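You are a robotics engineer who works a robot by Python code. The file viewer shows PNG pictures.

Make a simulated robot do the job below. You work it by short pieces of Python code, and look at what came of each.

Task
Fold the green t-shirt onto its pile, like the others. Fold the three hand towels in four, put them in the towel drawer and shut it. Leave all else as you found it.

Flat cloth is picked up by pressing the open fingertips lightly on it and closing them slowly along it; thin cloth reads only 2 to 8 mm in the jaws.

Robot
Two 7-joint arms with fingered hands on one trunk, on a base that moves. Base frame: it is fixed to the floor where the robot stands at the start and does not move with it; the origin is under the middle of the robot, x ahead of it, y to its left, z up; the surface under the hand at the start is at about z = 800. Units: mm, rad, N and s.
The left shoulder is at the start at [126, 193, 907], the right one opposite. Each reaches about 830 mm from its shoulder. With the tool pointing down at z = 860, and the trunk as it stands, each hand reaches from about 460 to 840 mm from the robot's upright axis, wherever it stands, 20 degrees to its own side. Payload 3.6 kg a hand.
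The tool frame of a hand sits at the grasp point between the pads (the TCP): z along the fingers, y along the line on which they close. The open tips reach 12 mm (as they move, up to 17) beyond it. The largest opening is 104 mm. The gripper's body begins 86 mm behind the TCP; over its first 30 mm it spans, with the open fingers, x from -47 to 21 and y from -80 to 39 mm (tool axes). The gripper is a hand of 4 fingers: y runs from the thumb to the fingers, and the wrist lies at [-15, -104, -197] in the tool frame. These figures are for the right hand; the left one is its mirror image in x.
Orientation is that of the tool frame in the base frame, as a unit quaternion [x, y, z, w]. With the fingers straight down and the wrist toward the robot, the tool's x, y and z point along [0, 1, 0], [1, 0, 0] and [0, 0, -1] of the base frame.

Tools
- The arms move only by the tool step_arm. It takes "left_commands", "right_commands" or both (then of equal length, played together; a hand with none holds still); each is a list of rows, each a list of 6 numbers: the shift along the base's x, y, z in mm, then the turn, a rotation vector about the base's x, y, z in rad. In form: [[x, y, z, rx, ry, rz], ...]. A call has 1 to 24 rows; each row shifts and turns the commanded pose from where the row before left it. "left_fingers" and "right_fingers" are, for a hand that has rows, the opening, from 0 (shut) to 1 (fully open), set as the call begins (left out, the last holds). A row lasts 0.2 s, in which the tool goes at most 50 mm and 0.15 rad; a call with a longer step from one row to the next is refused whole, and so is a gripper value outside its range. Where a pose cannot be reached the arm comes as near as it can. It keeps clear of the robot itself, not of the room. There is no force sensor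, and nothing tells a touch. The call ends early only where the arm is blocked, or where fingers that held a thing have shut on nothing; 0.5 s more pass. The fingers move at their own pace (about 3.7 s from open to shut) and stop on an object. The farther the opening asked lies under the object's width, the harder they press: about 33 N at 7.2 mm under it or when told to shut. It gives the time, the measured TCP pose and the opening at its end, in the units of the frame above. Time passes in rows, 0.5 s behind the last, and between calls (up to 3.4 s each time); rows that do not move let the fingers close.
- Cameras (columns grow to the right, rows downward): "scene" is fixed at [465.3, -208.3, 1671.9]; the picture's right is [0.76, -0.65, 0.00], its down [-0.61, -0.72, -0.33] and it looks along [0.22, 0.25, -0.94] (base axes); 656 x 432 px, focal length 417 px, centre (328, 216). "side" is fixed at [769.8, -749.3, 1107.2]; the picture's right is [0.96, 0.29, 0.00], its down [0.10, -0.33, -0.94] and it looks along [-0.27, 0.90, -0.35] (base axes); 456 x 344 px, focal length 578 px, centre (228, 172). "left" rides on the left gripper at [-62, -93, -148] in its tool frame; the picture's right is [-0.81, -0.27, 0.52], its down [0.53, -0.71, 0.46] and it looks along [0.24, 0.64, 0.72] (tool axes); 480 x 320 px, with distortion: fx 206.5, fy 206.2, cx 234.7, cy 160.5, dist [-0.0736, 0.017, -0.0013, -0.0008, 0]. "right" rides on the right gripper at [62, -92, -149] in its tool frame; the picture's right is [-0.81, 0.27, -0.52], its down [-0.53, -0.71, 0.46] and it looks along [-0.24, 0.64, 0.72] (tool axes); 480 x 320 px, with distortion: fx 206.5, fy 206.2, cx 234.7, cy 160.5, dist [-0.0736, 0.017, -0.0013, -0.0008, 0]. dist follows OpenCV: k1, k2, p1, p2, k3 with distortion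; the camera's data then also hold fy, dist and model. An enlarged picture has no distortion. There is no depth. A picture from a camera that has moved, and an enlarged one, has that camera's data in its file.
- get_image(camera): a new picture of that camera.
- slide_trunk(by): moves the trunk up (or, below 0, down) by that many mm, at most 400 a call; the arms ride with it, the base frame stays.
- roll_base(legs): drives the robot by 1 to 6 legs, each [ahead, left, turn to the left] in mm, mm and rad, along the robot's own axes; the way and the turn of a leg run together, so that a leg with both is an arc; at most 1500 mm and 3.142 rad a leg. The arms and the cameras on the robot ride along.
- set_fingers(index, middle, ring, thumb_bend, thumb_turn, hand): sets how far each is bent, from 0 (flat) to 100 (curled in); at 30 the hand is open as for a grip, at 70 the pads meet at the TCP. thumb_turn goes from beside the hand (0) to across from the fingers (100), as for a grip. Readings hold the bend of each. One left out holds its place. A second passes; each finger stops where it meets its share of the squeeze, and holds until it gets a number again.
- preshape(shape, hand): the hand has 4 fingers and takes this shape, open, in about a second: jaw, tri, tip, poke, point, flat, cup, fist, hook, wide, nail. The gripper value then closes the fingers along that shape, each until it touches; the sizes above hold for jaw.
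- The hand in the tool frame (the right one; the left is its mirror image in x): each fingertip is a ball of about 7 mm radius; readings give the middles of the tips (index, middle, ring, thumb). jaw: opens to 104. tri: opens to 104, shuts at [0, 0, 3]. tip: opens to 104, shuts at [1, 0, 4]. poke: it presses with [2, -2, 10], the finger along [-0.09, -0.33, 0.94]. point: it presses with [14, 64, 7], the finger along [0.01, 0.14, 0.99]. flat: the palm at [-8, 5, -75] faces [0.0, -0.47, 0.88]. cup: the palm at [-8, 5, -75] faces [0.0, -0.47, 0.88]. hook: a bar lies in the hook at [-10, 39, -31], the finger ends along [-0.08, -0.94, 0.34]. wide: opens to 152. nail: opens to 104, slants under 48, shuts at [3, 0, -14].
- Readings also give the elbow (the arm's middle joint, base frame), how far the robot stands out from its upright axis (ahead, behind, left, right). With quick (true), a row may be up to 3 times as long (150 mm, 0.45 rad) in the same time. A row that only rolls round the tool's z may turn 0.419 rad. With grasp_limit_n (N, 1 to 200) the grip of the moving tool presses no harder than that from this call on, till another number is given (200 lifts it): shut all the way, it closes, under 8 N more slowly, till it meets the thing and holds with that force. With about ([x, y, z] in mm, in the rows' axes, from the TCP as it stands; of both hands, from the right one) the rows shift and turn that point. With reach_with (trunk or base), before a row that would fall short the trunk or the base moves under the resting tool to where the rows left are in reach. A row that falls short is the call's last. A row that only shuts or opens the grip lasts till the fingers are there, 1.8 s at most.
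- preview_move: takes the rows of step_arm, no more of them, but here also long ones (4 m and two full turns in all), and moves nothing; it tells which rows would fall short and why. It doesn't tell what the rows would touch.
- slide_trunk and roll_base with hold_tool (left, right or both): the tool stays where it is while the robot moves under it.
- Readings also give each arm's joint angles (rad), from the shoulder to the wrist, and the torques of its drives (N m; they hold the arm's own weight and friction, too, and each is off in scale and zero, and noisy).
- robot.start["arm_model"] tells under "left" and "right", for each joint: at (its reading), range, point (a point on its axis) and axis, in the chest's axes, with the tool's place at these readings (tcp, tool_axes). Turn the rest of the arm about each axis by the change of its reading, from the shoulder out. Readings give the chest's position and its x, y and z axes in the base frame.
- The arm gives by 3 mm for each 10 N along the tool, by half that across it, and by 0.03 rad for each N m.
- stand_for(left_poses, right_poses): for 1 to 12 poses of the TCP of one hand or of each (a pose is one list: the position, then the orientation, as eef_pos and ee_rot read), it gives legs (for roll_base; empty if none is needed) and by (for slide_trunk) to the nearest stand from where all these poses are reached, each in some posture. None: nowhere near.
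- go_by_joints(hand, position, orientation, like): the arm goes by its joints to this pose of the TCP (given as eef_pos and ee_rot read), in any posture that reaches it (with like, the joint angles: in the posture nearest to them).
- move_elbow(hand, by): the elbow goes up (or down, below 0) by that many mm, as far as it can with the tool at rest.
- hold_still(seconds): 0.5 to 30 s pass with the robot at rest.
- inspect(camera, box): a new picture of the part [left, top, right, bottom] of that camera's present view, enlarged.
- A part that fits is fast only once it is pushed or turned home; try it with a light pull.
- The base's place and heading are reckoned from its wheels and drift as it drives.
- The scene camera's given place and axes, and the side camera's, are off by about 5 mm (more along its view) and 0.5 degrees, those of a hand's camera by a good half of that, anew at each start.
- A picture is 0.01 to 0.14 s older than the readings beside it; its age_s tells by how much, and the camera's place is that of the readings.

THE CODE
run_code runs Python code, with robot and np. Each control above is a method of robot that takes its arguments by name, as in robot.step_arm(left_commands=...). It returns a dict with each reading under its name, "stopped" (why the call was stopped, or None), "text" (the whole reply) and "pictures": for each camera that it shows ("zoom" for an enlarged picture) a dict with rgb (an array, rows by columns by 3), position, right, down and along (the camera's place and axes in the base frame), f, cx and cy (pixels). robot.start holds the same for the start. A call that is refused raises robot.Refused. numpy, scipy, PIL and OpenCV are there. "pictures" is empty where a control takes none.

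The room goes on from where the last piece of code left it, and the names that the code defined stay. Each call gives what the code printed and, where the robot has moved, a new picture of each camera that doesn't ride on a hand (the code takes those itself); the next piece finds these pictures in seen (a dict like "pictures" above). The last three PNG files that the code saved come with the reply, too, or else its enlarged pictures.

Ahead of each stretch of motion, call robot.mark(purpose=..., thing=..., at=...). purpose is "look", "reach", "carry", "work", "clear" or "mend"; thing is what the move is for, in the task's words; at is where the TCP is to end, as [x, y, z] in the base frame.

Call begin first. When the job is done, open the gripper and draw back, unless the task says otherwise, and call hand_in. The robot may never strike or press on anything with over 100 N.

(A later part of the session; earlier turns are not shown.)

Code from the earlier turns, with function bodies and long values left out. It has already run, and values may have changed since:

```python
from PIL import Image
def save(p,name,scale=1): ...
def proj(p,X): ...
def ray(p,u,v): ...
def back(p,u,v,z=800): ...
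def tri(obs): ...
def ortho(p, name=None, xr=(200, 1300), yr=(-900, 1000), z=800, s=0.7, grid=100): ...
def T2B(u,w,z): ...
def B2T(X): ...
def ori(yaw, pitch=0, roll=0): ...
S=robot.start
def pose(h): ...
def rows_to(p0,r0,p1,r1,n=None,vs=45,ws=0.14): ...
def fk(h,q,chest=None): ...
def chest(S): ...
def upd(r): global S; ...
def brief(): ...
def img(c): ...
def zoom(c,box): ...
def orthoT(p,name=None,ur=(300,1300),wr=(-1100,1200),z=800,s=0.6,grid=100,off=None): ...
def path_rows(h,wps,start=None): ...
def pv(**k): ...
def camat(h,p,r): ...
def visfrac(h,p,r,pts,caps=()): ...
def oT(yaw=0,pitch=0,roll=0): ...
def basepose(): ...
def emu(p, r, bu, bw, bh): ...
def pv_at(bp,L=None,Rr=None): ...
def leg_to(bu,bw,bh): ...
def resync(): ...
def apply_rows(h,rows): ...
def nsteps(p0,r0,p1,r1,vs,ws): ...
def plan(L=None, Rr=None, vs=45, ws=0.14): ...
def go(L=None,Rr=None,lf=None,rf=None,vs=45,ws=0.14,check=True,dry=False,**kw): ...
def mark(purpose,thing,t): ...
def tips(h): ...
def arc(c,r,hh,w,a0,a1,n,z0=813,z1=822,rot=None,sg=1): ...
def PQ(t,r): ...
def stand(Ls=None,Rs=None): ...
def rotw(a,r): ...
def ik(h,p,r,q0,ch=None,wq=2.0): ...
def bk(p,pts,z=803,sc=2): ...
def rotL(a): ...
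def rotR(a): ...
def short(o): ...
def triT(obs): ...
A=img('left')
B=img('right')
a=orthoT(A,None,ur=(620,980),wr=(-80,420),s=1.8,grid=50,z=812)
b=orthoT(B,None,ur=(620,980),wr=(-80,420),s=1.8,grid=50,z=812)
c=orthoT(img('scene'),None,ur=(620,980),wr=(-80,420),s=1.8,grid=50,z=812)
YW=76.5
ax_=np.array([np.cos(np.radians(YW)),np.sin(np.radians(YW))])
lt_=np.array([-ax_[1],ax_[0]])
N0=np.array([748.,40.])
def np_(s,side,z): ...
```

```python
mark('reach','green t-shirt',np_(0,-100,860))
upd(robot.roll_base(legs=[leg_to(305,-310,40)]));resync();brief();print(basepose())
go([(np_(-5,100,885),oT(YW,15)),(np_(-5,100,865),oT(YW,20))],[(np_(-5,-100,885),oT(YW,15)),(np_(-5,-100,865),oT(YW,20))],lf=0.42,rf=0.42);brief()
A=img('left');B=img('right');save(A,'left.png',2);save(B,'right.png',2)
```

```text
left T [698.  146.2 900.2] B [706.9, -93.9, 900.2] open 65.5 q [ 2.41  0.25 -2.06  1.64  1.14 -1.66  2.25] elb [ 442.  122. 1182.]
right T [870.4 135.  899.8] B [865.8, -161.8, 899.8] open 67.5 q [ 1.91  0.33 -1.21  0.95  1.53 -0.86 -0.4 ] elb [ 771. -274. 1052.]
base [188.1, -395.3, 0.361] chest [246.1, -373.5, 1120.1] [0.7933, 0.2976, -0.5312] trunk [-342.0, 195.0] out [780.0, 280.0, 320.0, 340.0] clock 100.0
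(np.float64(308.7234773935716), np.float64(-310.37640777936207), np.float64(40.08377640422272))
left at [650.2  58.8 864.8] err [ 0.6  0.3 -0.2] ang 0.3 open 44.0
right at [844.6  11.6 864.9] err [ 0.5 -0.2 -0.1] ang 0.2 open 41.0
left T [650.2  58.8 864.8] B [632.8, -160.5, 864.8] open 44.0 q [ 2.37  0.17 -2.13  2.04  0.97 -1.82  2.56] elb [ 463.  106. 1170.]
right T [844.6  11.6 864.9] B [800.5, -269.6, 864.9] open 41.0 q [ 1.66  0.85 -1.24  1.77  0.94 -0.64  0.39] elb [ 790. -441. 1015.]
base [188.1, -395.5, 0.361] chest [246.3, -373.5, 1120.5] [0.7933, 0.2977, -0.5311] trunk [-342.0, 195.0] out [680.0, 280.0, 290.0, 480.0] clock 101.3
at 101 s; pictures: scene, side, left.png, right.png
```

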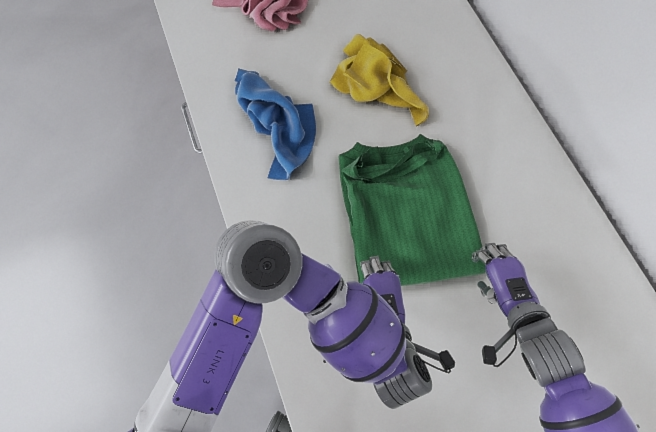

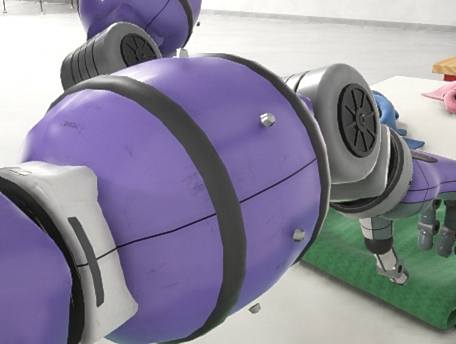

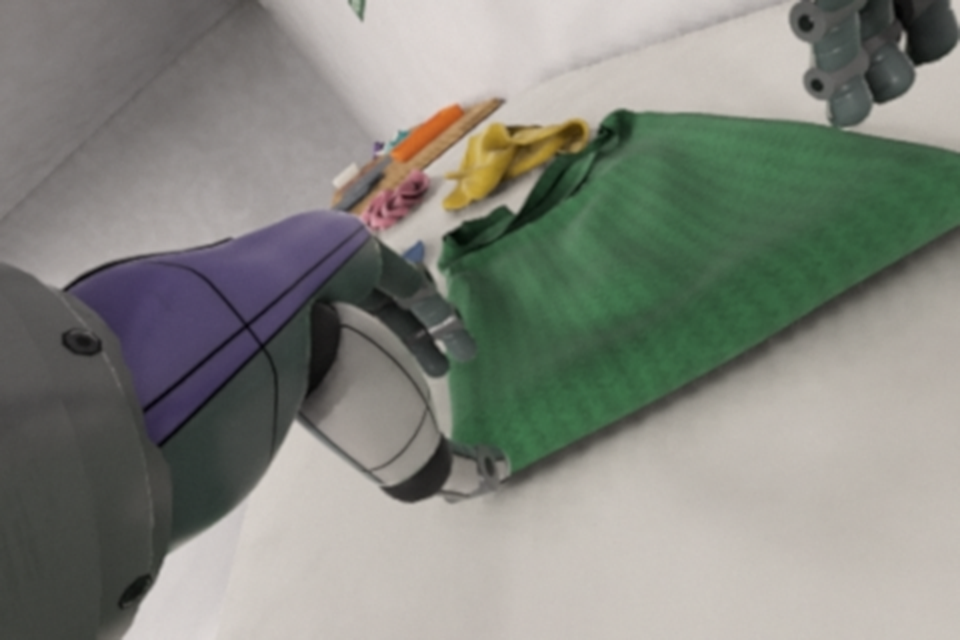

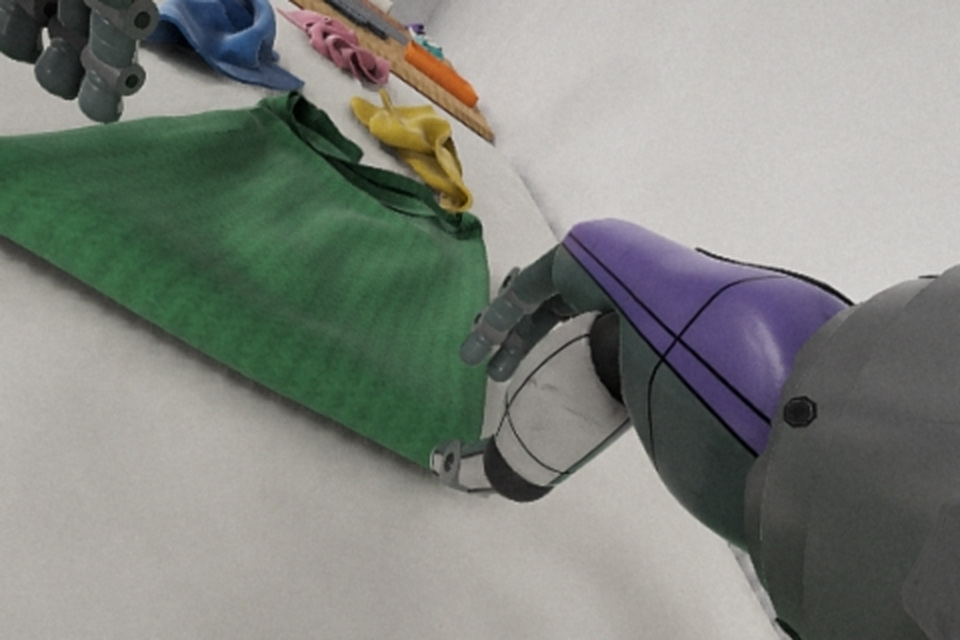

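```python
def toN(Q): Q=np.atleast_2d(Q);d=Q[:,:2]-N0;return np.c_[d@ax_,d@lt_,Q[:,2]].round(1)
for z in (806,811):
    print(z,toN(bk(A,[(515,470),(700,377),(958,228),(450,435)],z)),toN(bk(B,[(2,236),(220,362),(425,470),(483,435)],z)))
print('scene',toN(bk(seen['scene'],[(359,283),(402,285),(470,276)],812,1)))
orthoT(seen['scene'],'o2.png',ur=(580,980),wr=(-80,420),s=1.8,grid=50,z=815)
print(toN(tips('left')),toN(tips('right')))
```

```text
806 [[  -1.1  112.6  806. ]
 [  -4.5   10.   806. ]
 [  -2.6 -111.1  806. ]
 [  48.8  152.8  806. ]] [[-1.100e+00  1.019e+02  8.060e+02]
 [-2.000e+00 -2.000e-01  8.060e+02]
 [-1.000e-01 -1.145e+02  8.060e+02]
 [ 4.720e+01 -1.499e+02  8.060e+02]]
811 [[  -5.4  110.3  811. ]
 [  -8.7   10.9  811. ]
 [  -6.9 -106.6  811. ]
 [  43.   149.4  811. ]] [[  -5.4   97.7  811. ]
 [  -6.3   -1.3  811. ]
 [  -4.4 -112.2  811. ]
 [  41.5 -146.6  811. ]]
scene [[  12.5  129.3  812. ]
 [  -3.6   41.8  812. ]
 [  -4.2 -102.   812. ]]
[[ 24.2  93.2 871.4]
 [ 23.9 109.7 870.8]
 [ 24.  127.4 873.8]
 [-32.   99.3 851.7]] [[  23.   -93.5  870.2]
 [  22.5 -111.3  871.3]
 [  23.5 -127.2  875.3]
 [ -29.  -100.   853.5]]
at 101 s; pictures: o2.png
```

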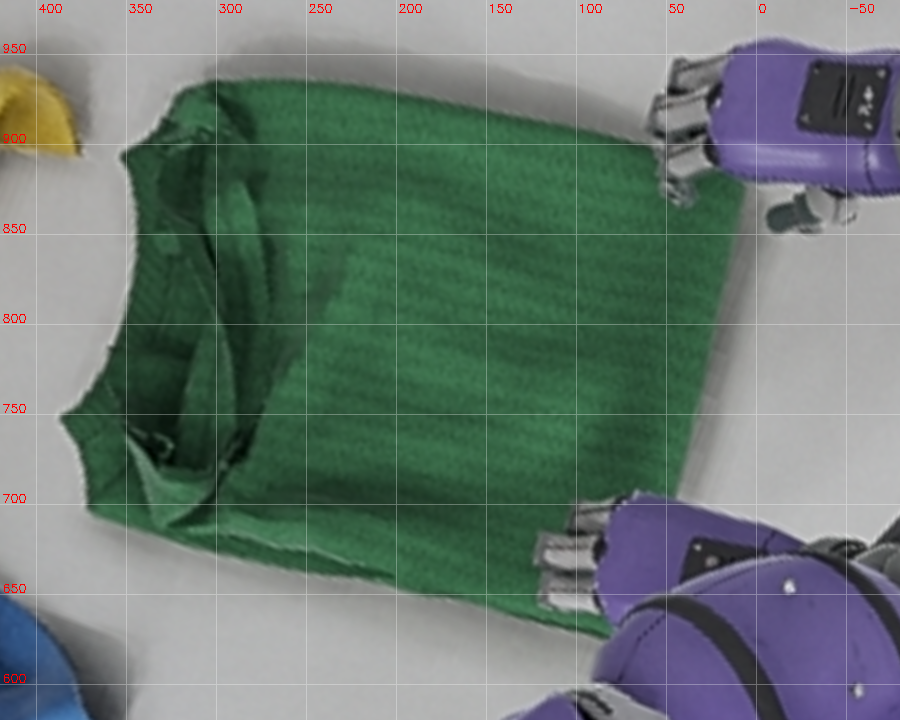

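```python
mark('reach','green t-shirt',np_(19,-97,819))
go([(np_(3,97,838),oT(YW,22)),(np_(5,97,822),oT(YW,22),2)],[(np_(3,-97,838),oT(YW,22)),(np_(5,-97,822),oT(YW,22),2)])
go([(np_(19,97,818.5),oT(YW,33),6),(np_(19,97,818.5),None,4)],[(np_(19,-97,818.5),oT(YW,33),6),(np_(19,-97,818.5),None,4)],lf=0,rf=0);brief()
print(S['left_fingertips'],S['right_fingertips'],S['left_bend'],S['right_bend'])
A=img('left');B=img('right');save(A,'left.png',2);save(B,'right.png',2)
```

```text
left at [655.2  66.9 823.2] err [ 0.3 -0.6  1.2] ang 0.1 open 44.0
right at [843.2  22.  824.4] err [-0.3 -0.2  2.4] ang 0.3 open 43.0
left at [658.6  81.4 820. ] err [0.4 0.2 1.5] ang 0.3 open 0.0
right at [846.3  35.6 820.9] err [-0.4 -0.2  2.4] ang 0.3 open 0.0
left T [658.6  81.4 820. ] B [648.2, -142.0, 820.0] open 0.0 q [ 2.2   0.07 -2.27  1.9   0.74 -1.96  2.62] elb [ 486.   89. 1112.]
right T [846.3  35.6 820.9] B [810.1, -247.5, 820.9] open 0.0 q [ 1.4   0.78 -1.13  1.67  0.61 -0.32  0.49] elb [ 766. -442.  959.]
base [188.0, -395.6, 0.361] chest [245.6, -373.6, 1119.6] [0.7932, 0.2975, -0.5314] trunk [-342.0, 195.0] out [670.0, 280.0, 260.0, 470.0] clock 104.8
[[-5.8, 5.4, 5.0], [13.8, 4.0, 4.3], [27.8, 0.8, 0.7], [0.2, -13.8, 2.8]] [[7.1, 3.4, 3.9], [-7.3, 2.5, 3.5], [-28.0, 0.8, -0.6], [0.4, -12.8, 3.2]] [68.0, 71.0, 71.0, 65.0, 100.0] [70.0, 71.0, 71.0, 66.0, 100.0]
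at 105 s; pictures: scene, side, left.png, right.png
```

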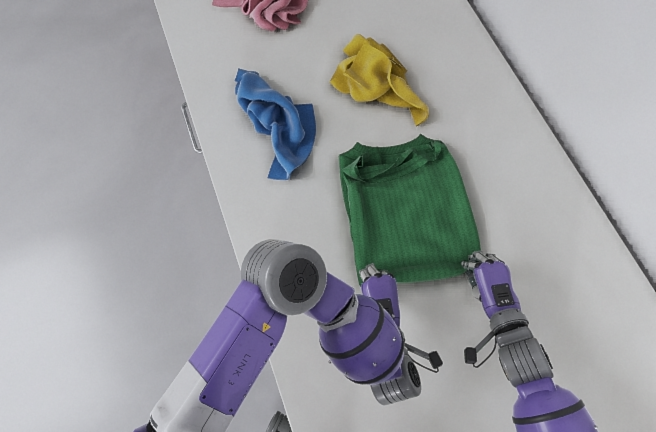

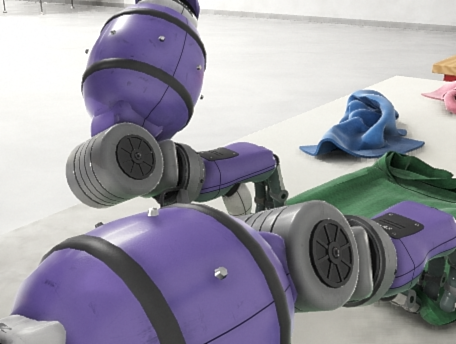

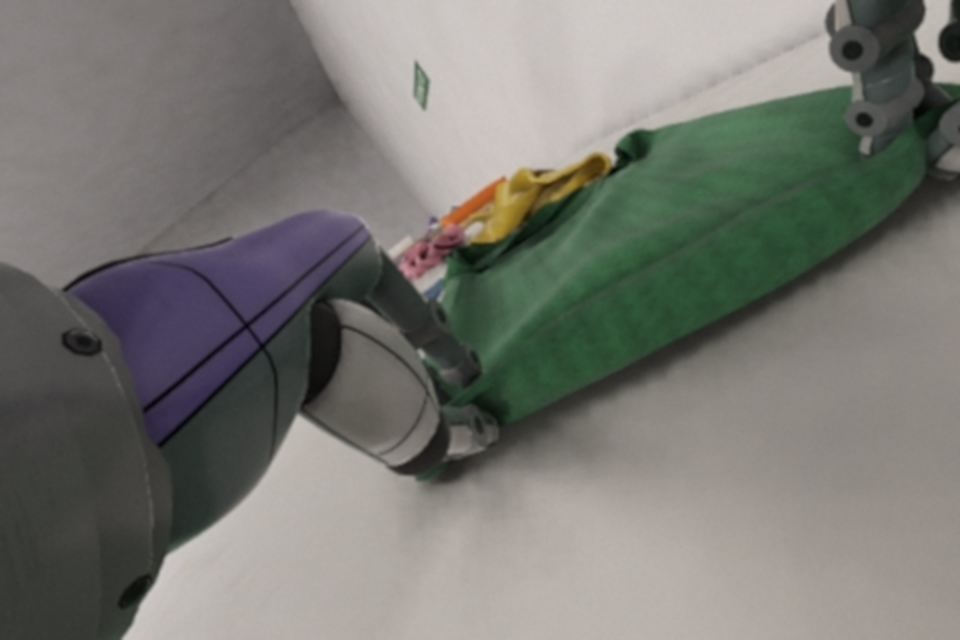

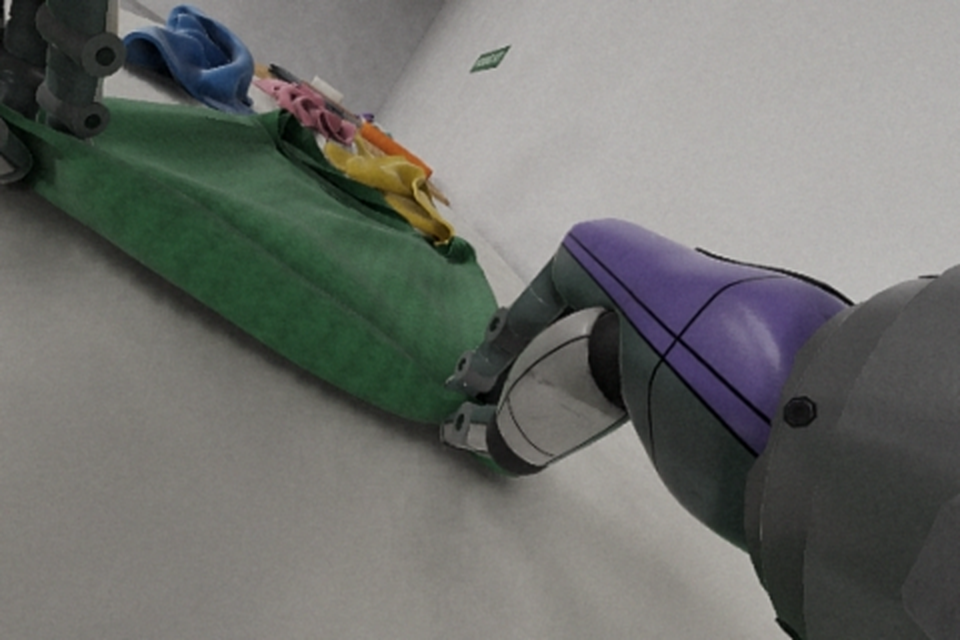

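```python
mark('carry','green t-shirt',(850,-900,870))
go([(np_(22,98,850),oT(YW,32),3),(np_(40,99,960),oT(YW,25),6)],[(np_(22,-98,850),oT(YW,32),3),(np_(40,-99,960),oT(YW,25),6)])
print(S['left_fingertips'],S['right_fingertips'])
A=img('left');B=img('right');save(A,'left.png',2);save(B,'right.png',2)
```

```text
left at [661.6 101.9 959.8] err [ 0.6 -0.2 -0.2] ang 0.3 open 0.0
right at [853.5  55.8 959.7] err [-0.1 -0.  -0.3] ang 0.2 open 0.0
[[-7.2, 5.0, 5.4], [10.4, 2.7, 4.3], [27.8, 0.8, 0.7], [-1.7, -13.3, 3.3]] [[6.2, 3.6, 3.3], [-12.2, 2.2, 4.3], [-27.7, -0.6, 0.4], [-1.0, -11.8, 3.7]]
at 107 s; pictures: scene, side, left.png, right.png
```

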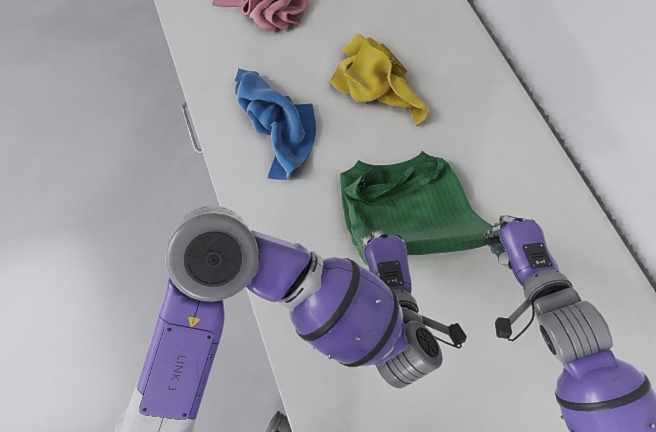

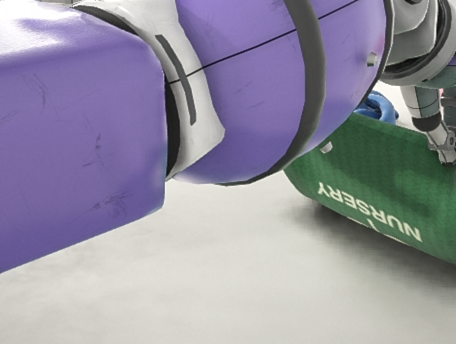

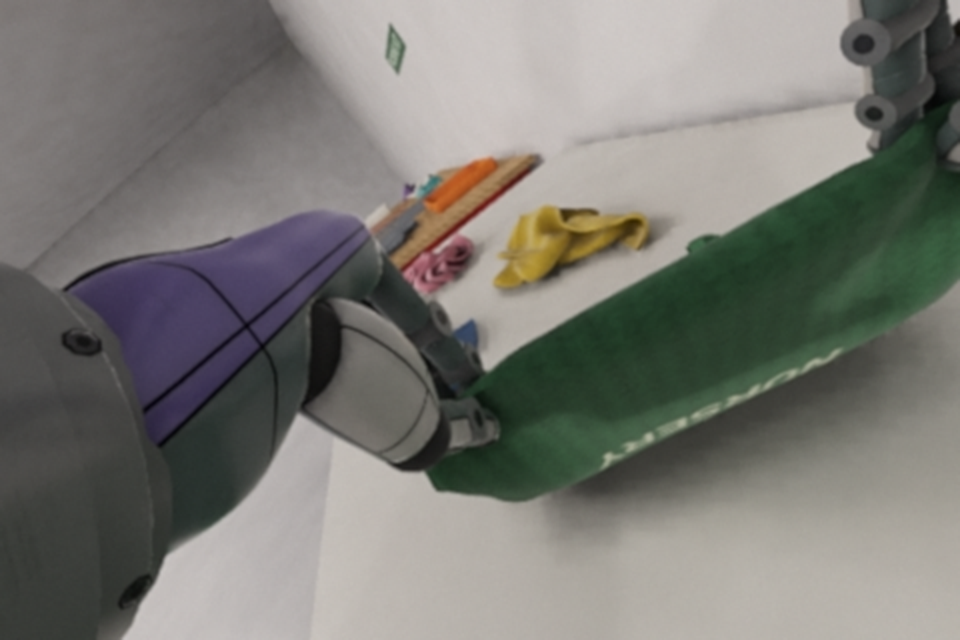

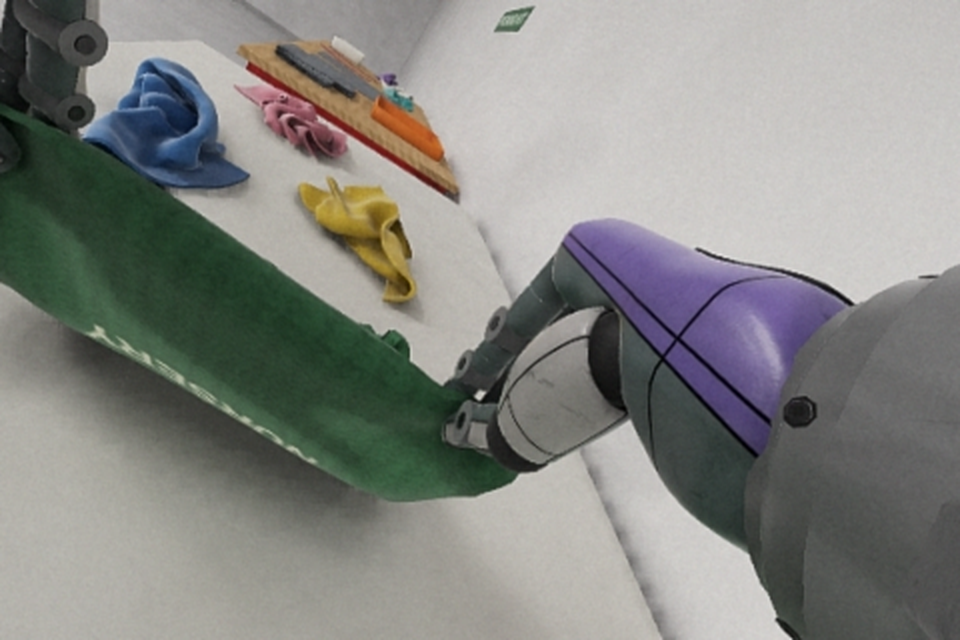

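```python
def pair(c,yaw,pitch,half=99,n=None):
    l=np.array([-np.sin(np.radians(yaw)),np.cos(np.radians(yaw)),0]);c=np.array(c,float)
    ex=(n,) if n else ()
    return (tuple(c+half*l),oT(yaw,pitch))+ex,(tuple(c-half*l),oT(yaw,pitch))+ex
def pairs(lst):
    P_=[pair(*x) for x in lst];return [p[0] for p in P_],[p[1] for p in P_]
Lw,Rw=pairs([((760,90,1080),YW,20,99,5),((755,85,1170),YW-4,18,99,4),((745,70,1210),62,15,99,4),((730,45,1220),50,15,99,3),((715,32,1220),40,15,99,3)])
if go(Lw,Rw,dry=True):
    go(Lw,Rw);brief()
    A=img('left');B=img('right');save(A,'left.png',2);save(B,'right.png',2)
```

```text
19 ['every row is in reach']
left at [ 651.2  108.7 1219.3] err [-0.2  0.8 -0.7] ang 0.3 open 0.0
right at [ 778.8  -44.3 1219.5] err [ 0.2 -0.5 -0.5] ang 0.2 open 0.0
left T [ 651.2  108.7 1219.3] B [650.3, -113.8, 1219.3] open 0.0 q [ 2.71  0.67 -1.36  1.83  1.32 -1.63  1.13] elb [ 302.  158. 1257.]
right T [ 778.8  -44.3 1219.5] B [719.9, -300.5, 1219.5] open 0.0 q [ 2.58  0.63 -1.2   1.82  1.24 -1.74  1.1 ] elb [ 778. -379. 1236.]
base [188.0, -395.5, 0.361] chest [246.3, -373.5, 1119.8] [0.793, 0.2975, -0.5317] trunk [-342.0, 195.0] out [570.0, 280.0, 430.0, 430.0] clock 112.9
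at 113 s; pictures: scene, side, left.png, right.png
```

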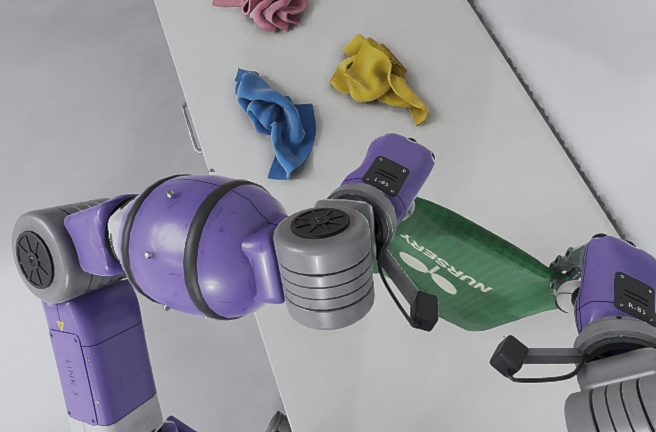

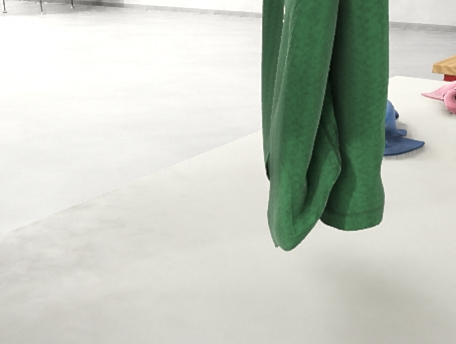

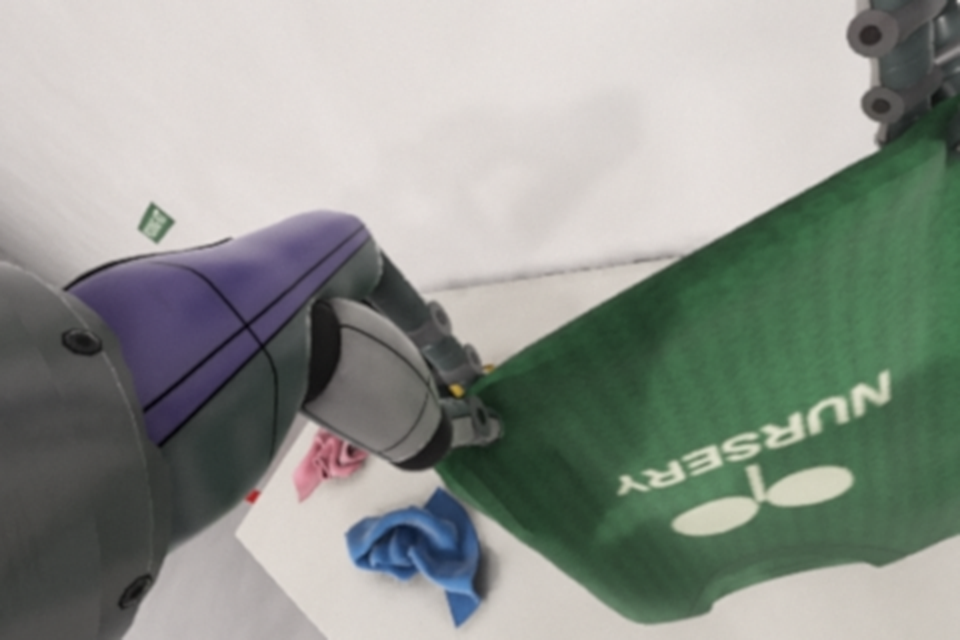

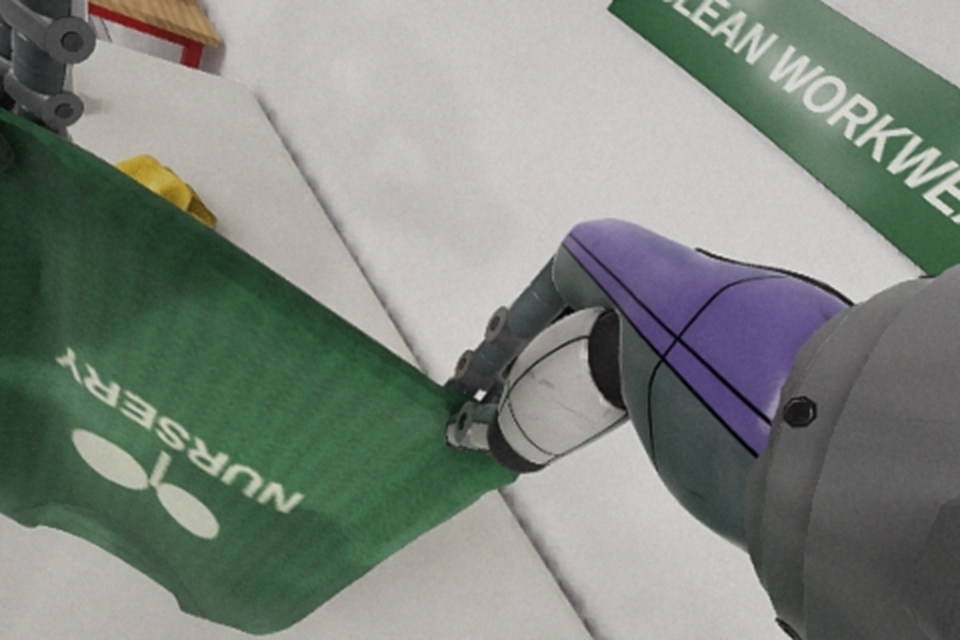

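```python
c0=(B2T(S['left_eef_pos'])+B2T(S['right_eef_pos']))/2
f_=np.array([np.cos(np.radians(40)),np.sin(np.radians(40)),0]);l_=np.array([-f_[1],f_[0],0])
def rel(X): d=X-c0;return np.array([d@f_,d@l_,d[2]]).round()
for n,o in dict(tipL=[(A,712,608),(B,33,526)],tipR=[(A,880,566),(B,183,608)],logoL=[(A,714,517),(B,110,459)],logoR=[(A,810,485),(B,187,512)]).items():
    X,res=triT(o);print(n,rel(X),res)
sd=seen['side'];o=B2T(sd['position'])
for n,(x,y) in dict(collarhalf=(287,250),tip=(275,246),hem1=(325,222),hem2=(350,231),hem3=(382,224)).items():
    d=B2T(ray(sd,x,y));print(n,[rel(o+d*((lat-(o-c0)@l_)/(d@l_))) for lat in (-130,-75)])
save(zoom('side',[220,100,420,270]),'z1.png',2)
```

```text
tipL [ -22.   82. -339.] [0.2 0.2]
tipR [ -33.  -51. -355.] [1.5 1.5]
logoL [ -11.   39. -192.] [0.6 0.6]
logoR [ -22.  -18. -181.] [0.2 0.2]
collarhalf [array([ -38., -130., -331.]), array([ -28.,  -75., -361.])]
tip [array([ -48., -130., -328.]), array([ -39.,  -75., -357.])]
hem1 [array([  -8., -130., -308.]), array([   5.,  -75., -334.])]
hem2 [array([  12., -130., -316.]), array([  29.,  -75., -344.])]
hem3 [array([  38., -130., -311.]), array([  58.,  -75., -338.])]
at 114 s; pictures: z1.png
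```

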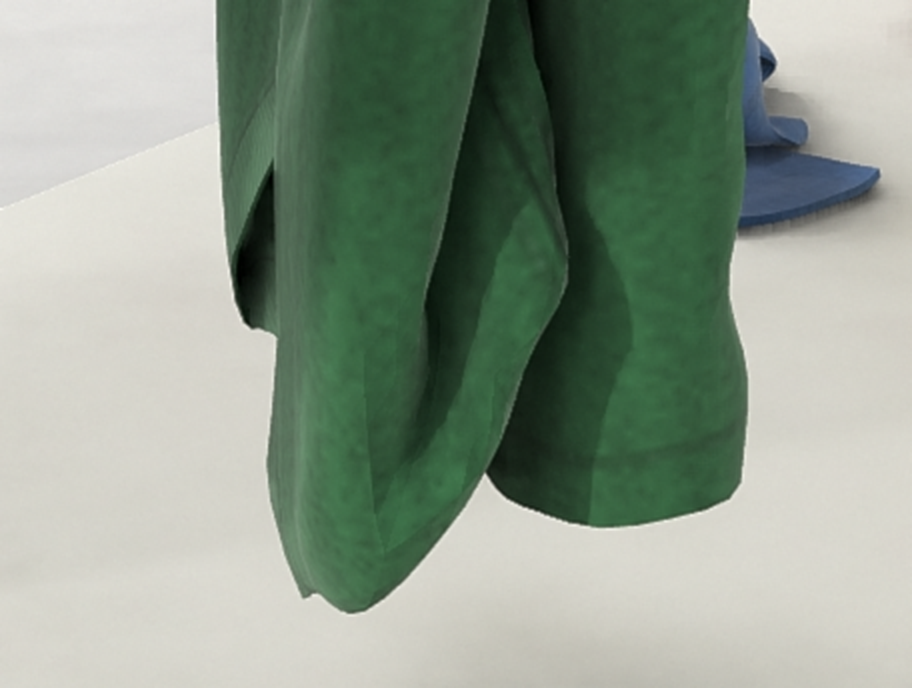

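```python
upd(robot.roll_base(legs=[leg_to(140,-803,0)]));resync();brief();print(basepose())
A=img('left');B=img('right');save(A,'left.png',2);save(B,'right.png',2)
print(S['left_fingertips'],S['right_fingertips'])
```

```text
left T [ 672.9 -700.9 1219.1] B [401.9, -884.6, 1219.1] open 0.0 q [ 2.71  0.67 -1.36  1.83  1.32 -1.64  1.13] elb [ 438. -437. 1257.]
right T [ 671.6 -899.1 1219.2] B [334.8, -1071.1, 1219.2] open 0.0 q [ 2.58  0.63 -1.2   1.82  1.24 -1.74  1.09] elb [  454. -1155.  1236.]
base [-134.7, -800.5, -0.344] chest [-74.2, -820.9, 1119.7] [0.7968, -0.2862, -0.5322] trunk [-341.0, 195.0] out [570.0, 280.0, 430.0, 420.0] clock 118.6
(np.float64(138.84289404736262), np.float64(-799.7918421517894), np.float64(-0.30974815250031895))
[[-7.2, 5.0, 5.4], [10.4, 1.1, 4.6], [27.4, -0.4, 1.1], [-5.2, -13.2, 3.1]] [[5.6, 3.2, 3.9], [-12.2, 2.5, 4.5], [-27.7, -0.6, 0.4], [-3.1, -11.2, 2.4]]
at 119 s; pictures: scene, side, left.png, right.png
```

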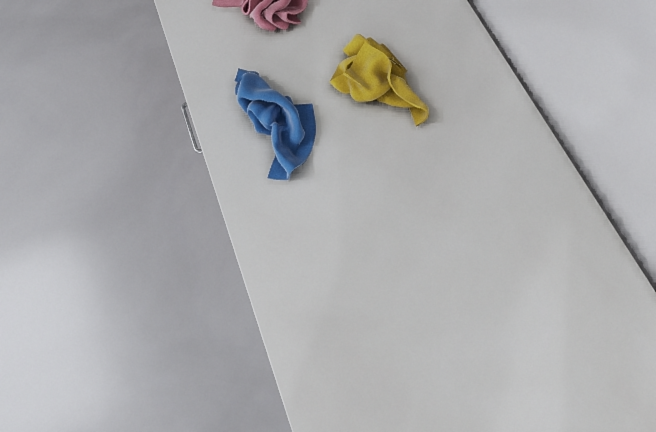

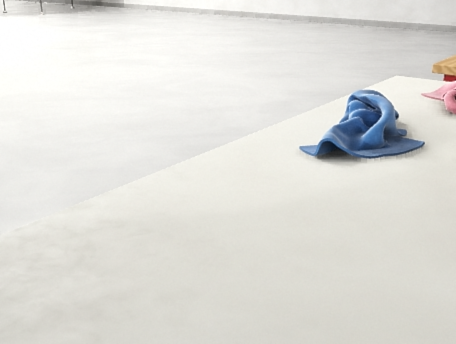

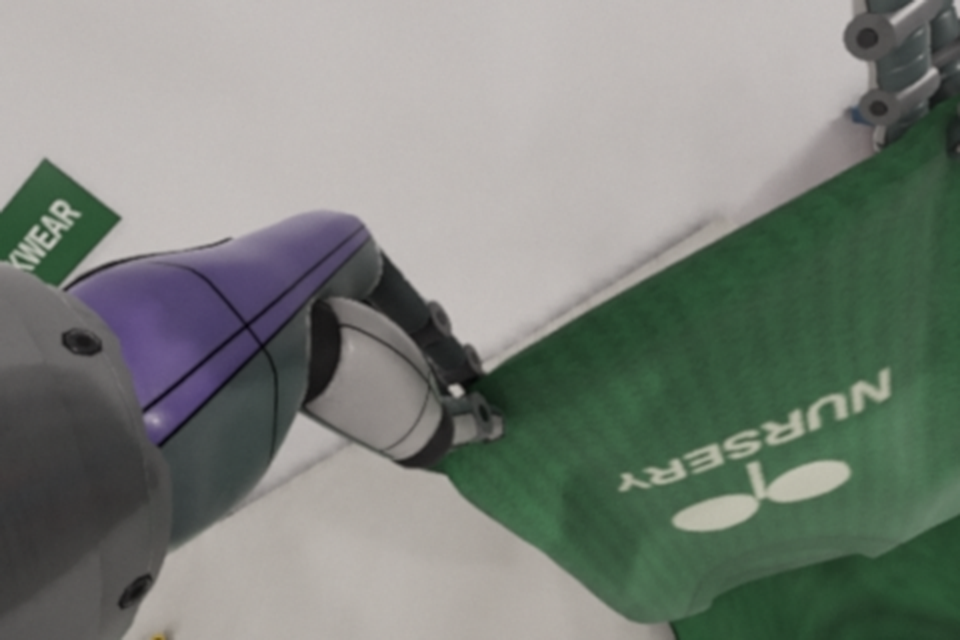

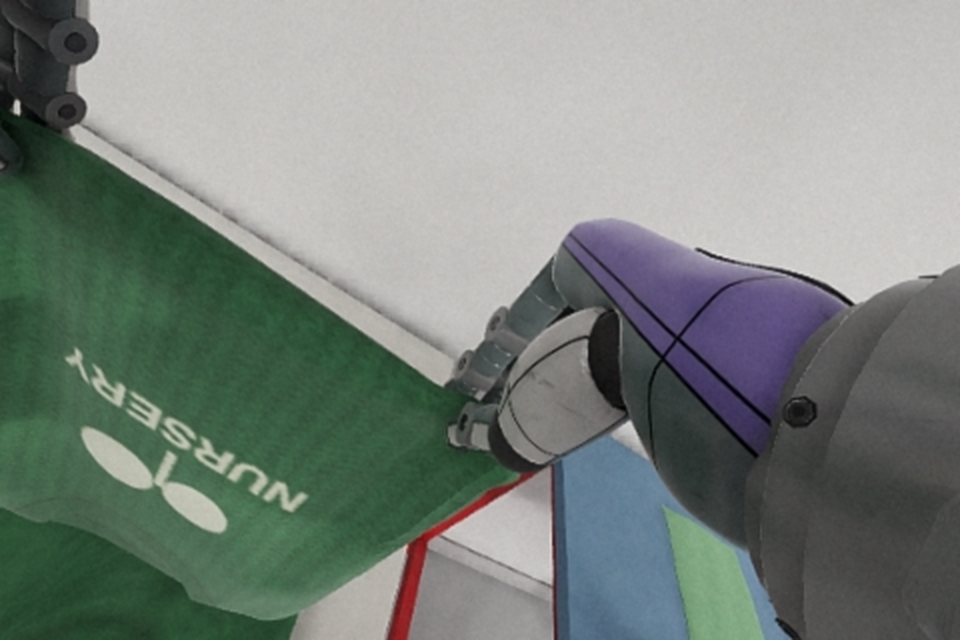

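```python
for z in (812,825,835): print(z,bk(A,[(671,625),(678,638)],z),bk(B,[(297,617),(290,638)],z))
print('table end',bk(B,[(408,546),(388,638)],800),'back',bk(B,[(85,125),(450,362)],800),bk(A,[(720,218),(490,364),(240,510)],800))
c0=(B2T(S['left_eef_pos'])+B2T(S['right_eef_pos']))/2
for n,o in dict(tipL=[(A,709,606),(B,40,522)],tipR=[(A,874,557),(B,188,598)],logoL=[(A,714,513),(B,116,457)],logoR=[(A,808,481),(B,195,510)]).items():
    X,res=triT(o);print(n,X,(X-c0).round(),res)
save(zoom('left',[290,240,480,320]),'z1.png',2);save(zoom('right',[0,230,190,320]),'z2.png',2)
```

```text
812 [[ 664.4 -667.8  812. ]
 [ 652.3 -668.9  812. ]] [[ 676.7 -959.8  812. ]
 [ 657.3 -961.1  812. ]]
825 [[ 661.5 -670.1  825. ]
 [ 649.6 -671.3  825. ]] [[ 673.5 -956.8  825. ]
 [ 654.5 -958.1  825. ]]
835 [[ 659.2 -672.   835. ]
 [ 647.5 -673.   835. ]] [[ 670.9 -954.4  835. ]
 [ 652.3 -955.7  835. ]]
table end [[  802.7 -1070.7   800. ]
 [  692.  -1074.    800. ]] back [[ 1210.2  -269.6   800. ]
 [ 1187.5 -1063.3   800. ]] [[ 1192.3 -1063.1   800. ]
 [ 1187.8  -543.    800. ]
 [ 1209.9   270.6   800. ]]
tipL [ 656.4 -716.   863.2] [ -16.   84. -356.] [0.9 0.9]
tipR [ 641.7 -850.   879. ] [ -31.  -50. -340.] [1.8 1.8]
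logoL [ 662.8 -763.4 1028.5] [  -9.   37. -191.] [0.6 0.6]
logoR [ 654.5 -821.6 1030.4] [ -18.  -22. -189.] [0.2 0.2]
at 120 s; pictures: z1.png, z2.png
```

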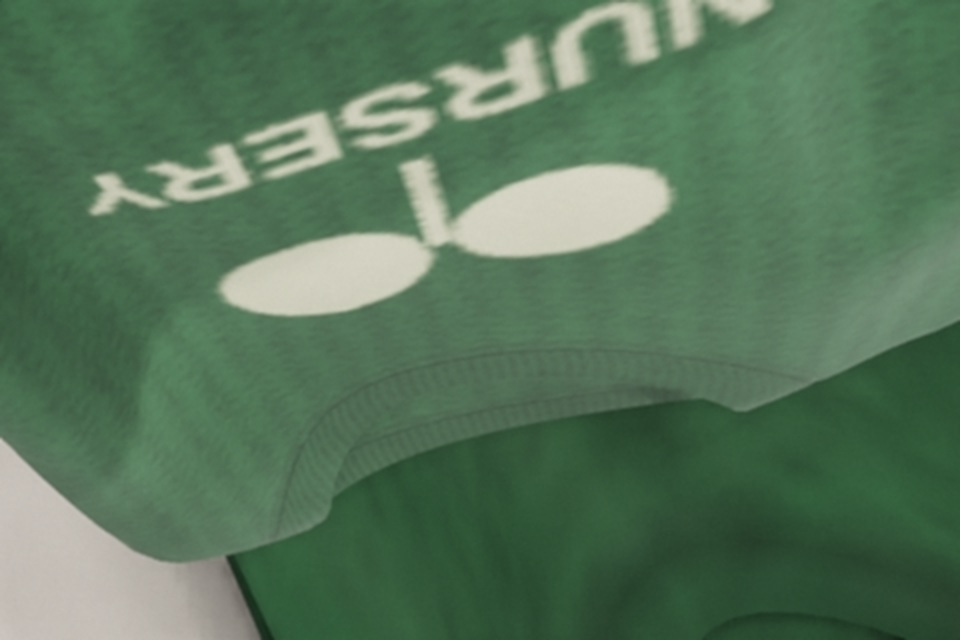

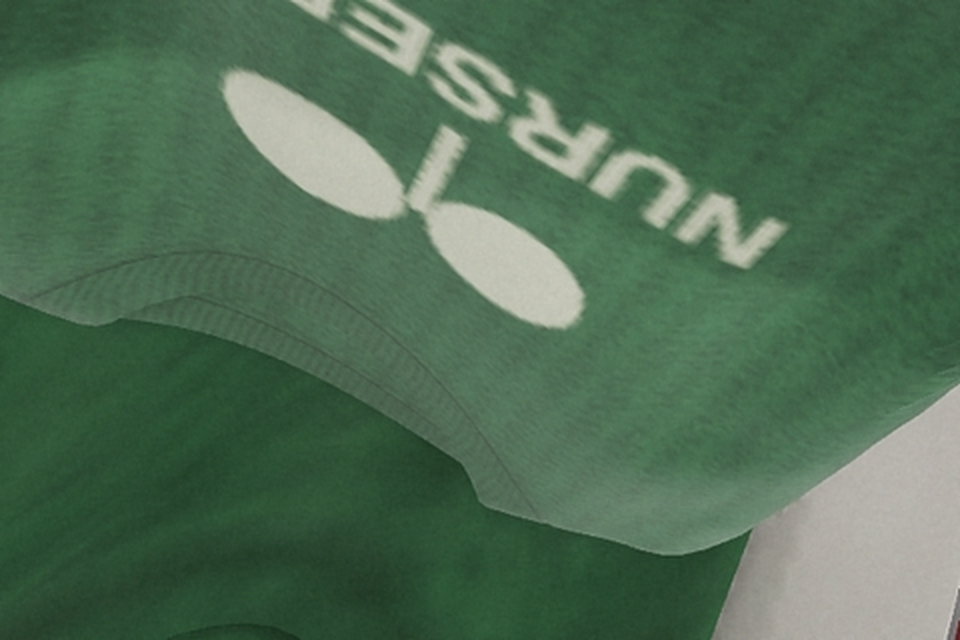

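```python
LAY=[((560,-822,1200),0,15,99,4),((505,-828,1165),0,12,99,4),((503,-828,1152),0,12,99,2),((530,-828,1140),0,10,99,2),((600,-826,1124),0,5,99,3),((680,-823,1088),0,0,99,4),((748,-820,1032),0,-5,99,4),((803,-817,962),0,-10,99,4),((828,-815,910),0,-14,99,3),((834,-814,878),0,-16,99,3)]
Lw,Rw=pairs(LAY)
for k in (2,4,len(LAY)): go(Lw[:k],Rw[:k],dry=True)
```

```text
8 ["left hand would fall short: row 5, 6, 7, 8 (row 5: the arm would meet the robot's body; short by 9.0 mm and 0.0 rad; the last pose is in reach with the trunk moved by 50.0 mm; with reach_with the robot looks for a place from which the rows are in reach)", "right hand would fall short: row 3, 4, 5, 6, 7, 8 (row 3: the arm would meet the robot's body; short by 13.0 mm and 0.0 rad; the last pose is in reach with the trunk moved by -200.0 mm; with reach_with the robot looks for a place from which the rows are in reach)"]
12 ["left hand would fall short: row 5, 6, 7, 8 (row 5: the arm would meet the robot's body; short by 9.0 mm and 0.0 rad; another posture of the arm reaches the last pose; with reach_with the robot looks for a place from which the rows are in reach)", "right hand would fall short: row 3, 4, 5, 6, 7, 8, 9, 10 (row 3: the arm would meet the robot's body; short by 13.0 mm and 0.0 rad; the last pose is in reach with the trunk moved by 50.0 mm; with reach_with the robot looks for a place from which the rows are in reach)"]
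33 ["left hand would fall short: row 3, 4, 5, 6 (row 3: the arm would meet the robot's body; short by 26.0 mm and 0.017 rad; another posture of the arm reaches the last pose; with reach_with the robot looks for a place from which the rows are in reach)", "right hand would fall short: row 2, 3, 4, 5, 6, 7 (row 2: the arm would meet the robot's body; short by 42.0 mm and 0.0 rad; another posture of the arm reaches the last pose; with reach_with the robot looks for a place from which the rows are in reach)"]
at 120 s; pictures: scene, side
```

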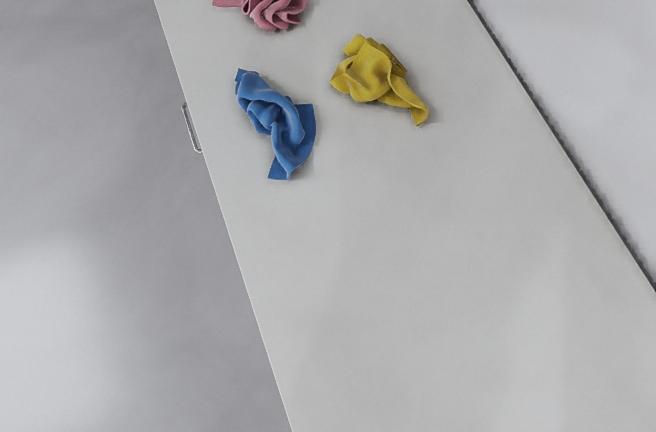

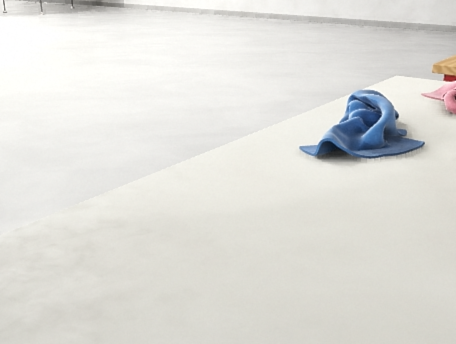

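```python
upd(robot.roll_base(legs=[leg_to(42,-820,0)]));resync();print(basepose())
LAY1=[((535,-826,1190),0,12,99,3),((507,-828,1165),0,10,99,3)]
Lw,Rw=pairs(LAY1);go(Lw,Rw)
A=img('left');B=img('right');save(A,'left.png',2);save(B,'right.png',2)
```

```text
(np.float64(42.16199682472293), np.float64(-818.7837907675945), np.float64(-0.2524523729872392))
left at [ 507.4 -728.9 1164.3] err [ 0.4  0.1 -0.7] ang 0.4 open 0.0
right at [ 507.9 -926.6 1164.3] err [ 0.9  0.4 -0.7] ang 0.4 open 0.0
at 123 s; pictures: scene, side, left.png, right.png
```

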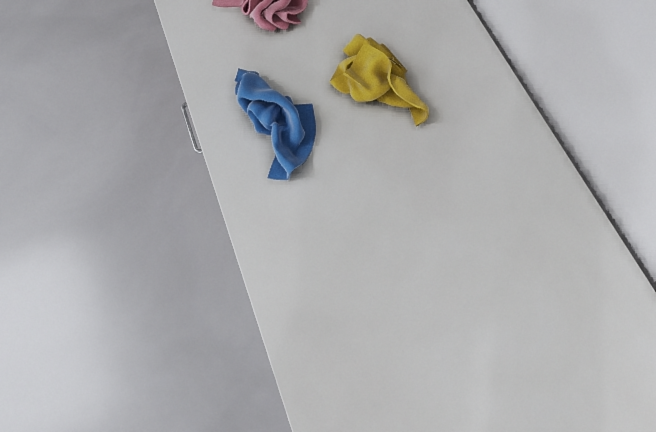

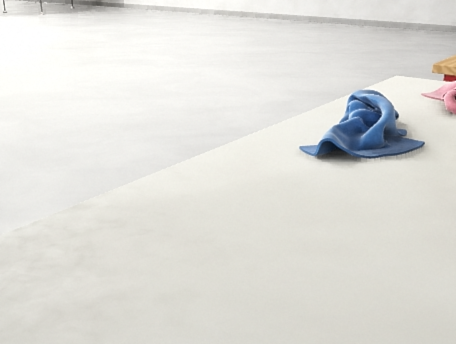

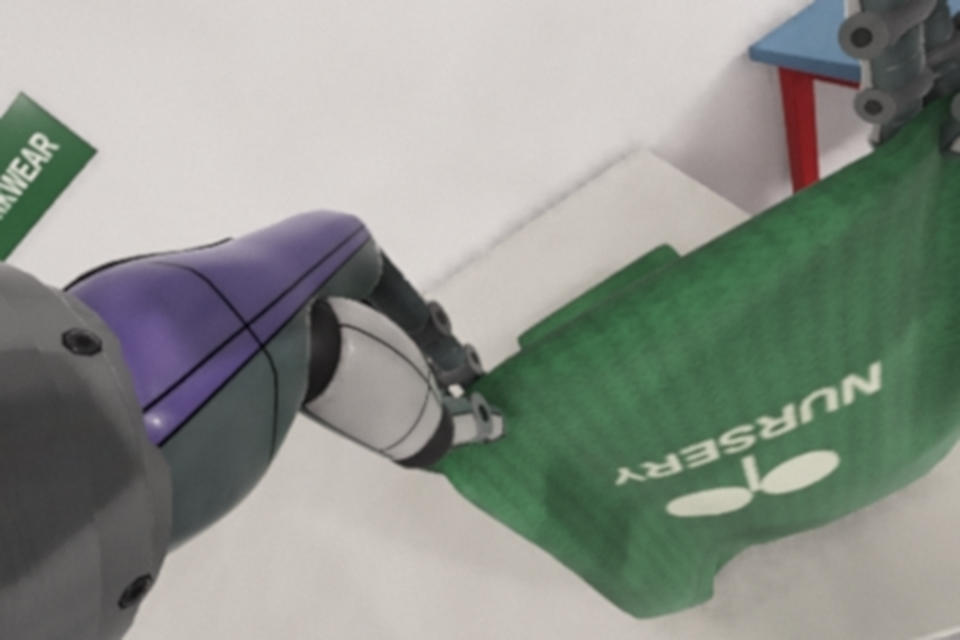

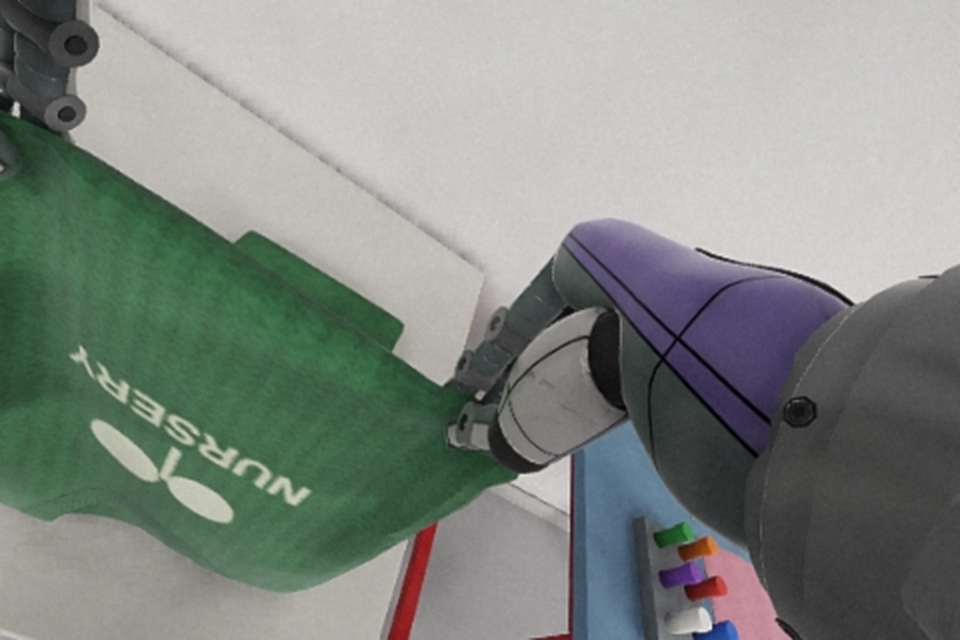

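```python
c0=(B2T(S['left_eef_pos'])+B2T(S['right_eef_pos']))/2
for n,o in dict(tipL=[(A,712,597),(B,53,520)],logoL=[(A,709,501),(B,126,450)],logoR=[(A,799,471),(B,200,500)],pileFL=[(A,519,337),(B,251,232)],pileFR=[(A,665,244),(B,403,326)]).items():
    X,res=triT(o);print(n,X,(X-c0).round(),res)
print(bk(A,[(519,337),(665,244)],825),bk(B,[(251,232),(403,326)],825))
save(zoom('left',[290,200,480,320]),'z1.png',2);save(zoom('right',[0,200,210,320]),'z2.png',2)
```

```text
tipL [ 468.6 -747.9  804.3] [ -39.   80. -360.] [1.7 1.7]
logoL [ 490.5 -791.7  973.5] [ -17.   36. -191.] [0.6 0.6]
logoR [ 481.1 -847.7  980.1] [ -27.  -20. -184.] [0.4 0.4]
pileFL [ 865.1 -680.2  838.4] [ 357.  148. -326.] [0.8 0.8]
pileFR [ 884.5 -945.4  821.8] [ 377. -118. -342.] [0.3 0.3]
[[ 880.3 -676.7  825. ]
 [ 881.6 -944.5  825. ]] [[ 877.8 -675.   825. ]
 [ 880.8 -944.9  825. ]]
at 125 s; pictures: z1.png, z2.png
```

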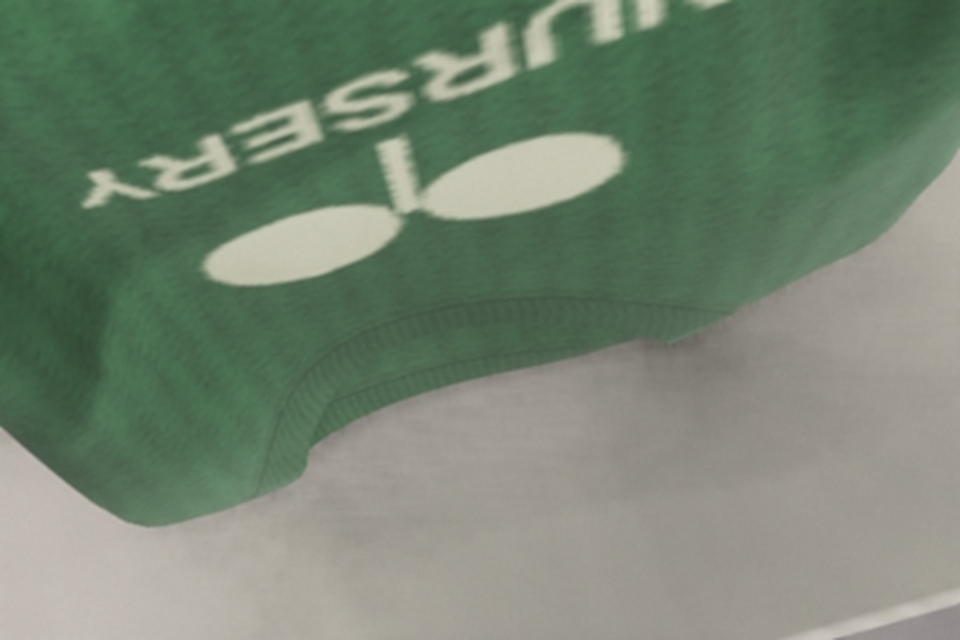

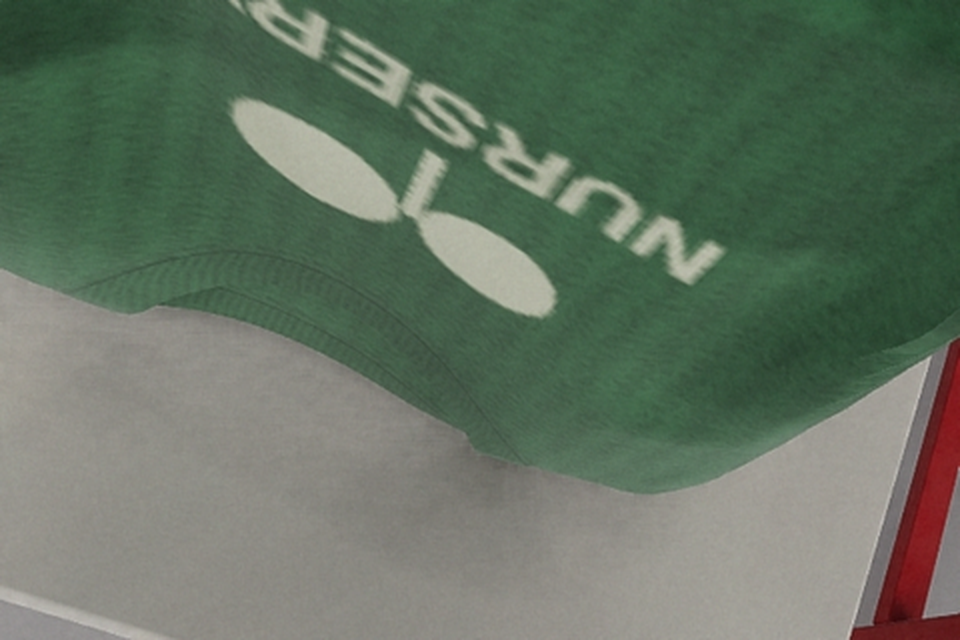

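```python
LAY2=[((535,-826,1150),0,9,99,2),((565,-826,1139),0,7,99,2),((620,-824,1122),0,4,99,3),((692,-821,1086),0,0,99,4)]
Lw,Rw=pairs(LAY2);go(Lw,Rw)
A=img('left');B=img('right');save(A,'left.png',2);save(B,'right.png',2)
```

```text
left at [ 692.  -722.  1085.6] err [ 0.  -0.  -0.4] ang 0.1 open 0.0
right at [ 692.5 -920.5 1085.4] err [ 0.5 -0.5 -0.6] ang 0.2 open 0.0
at 128 s; pictures: scene, side, left.png, right.png
```

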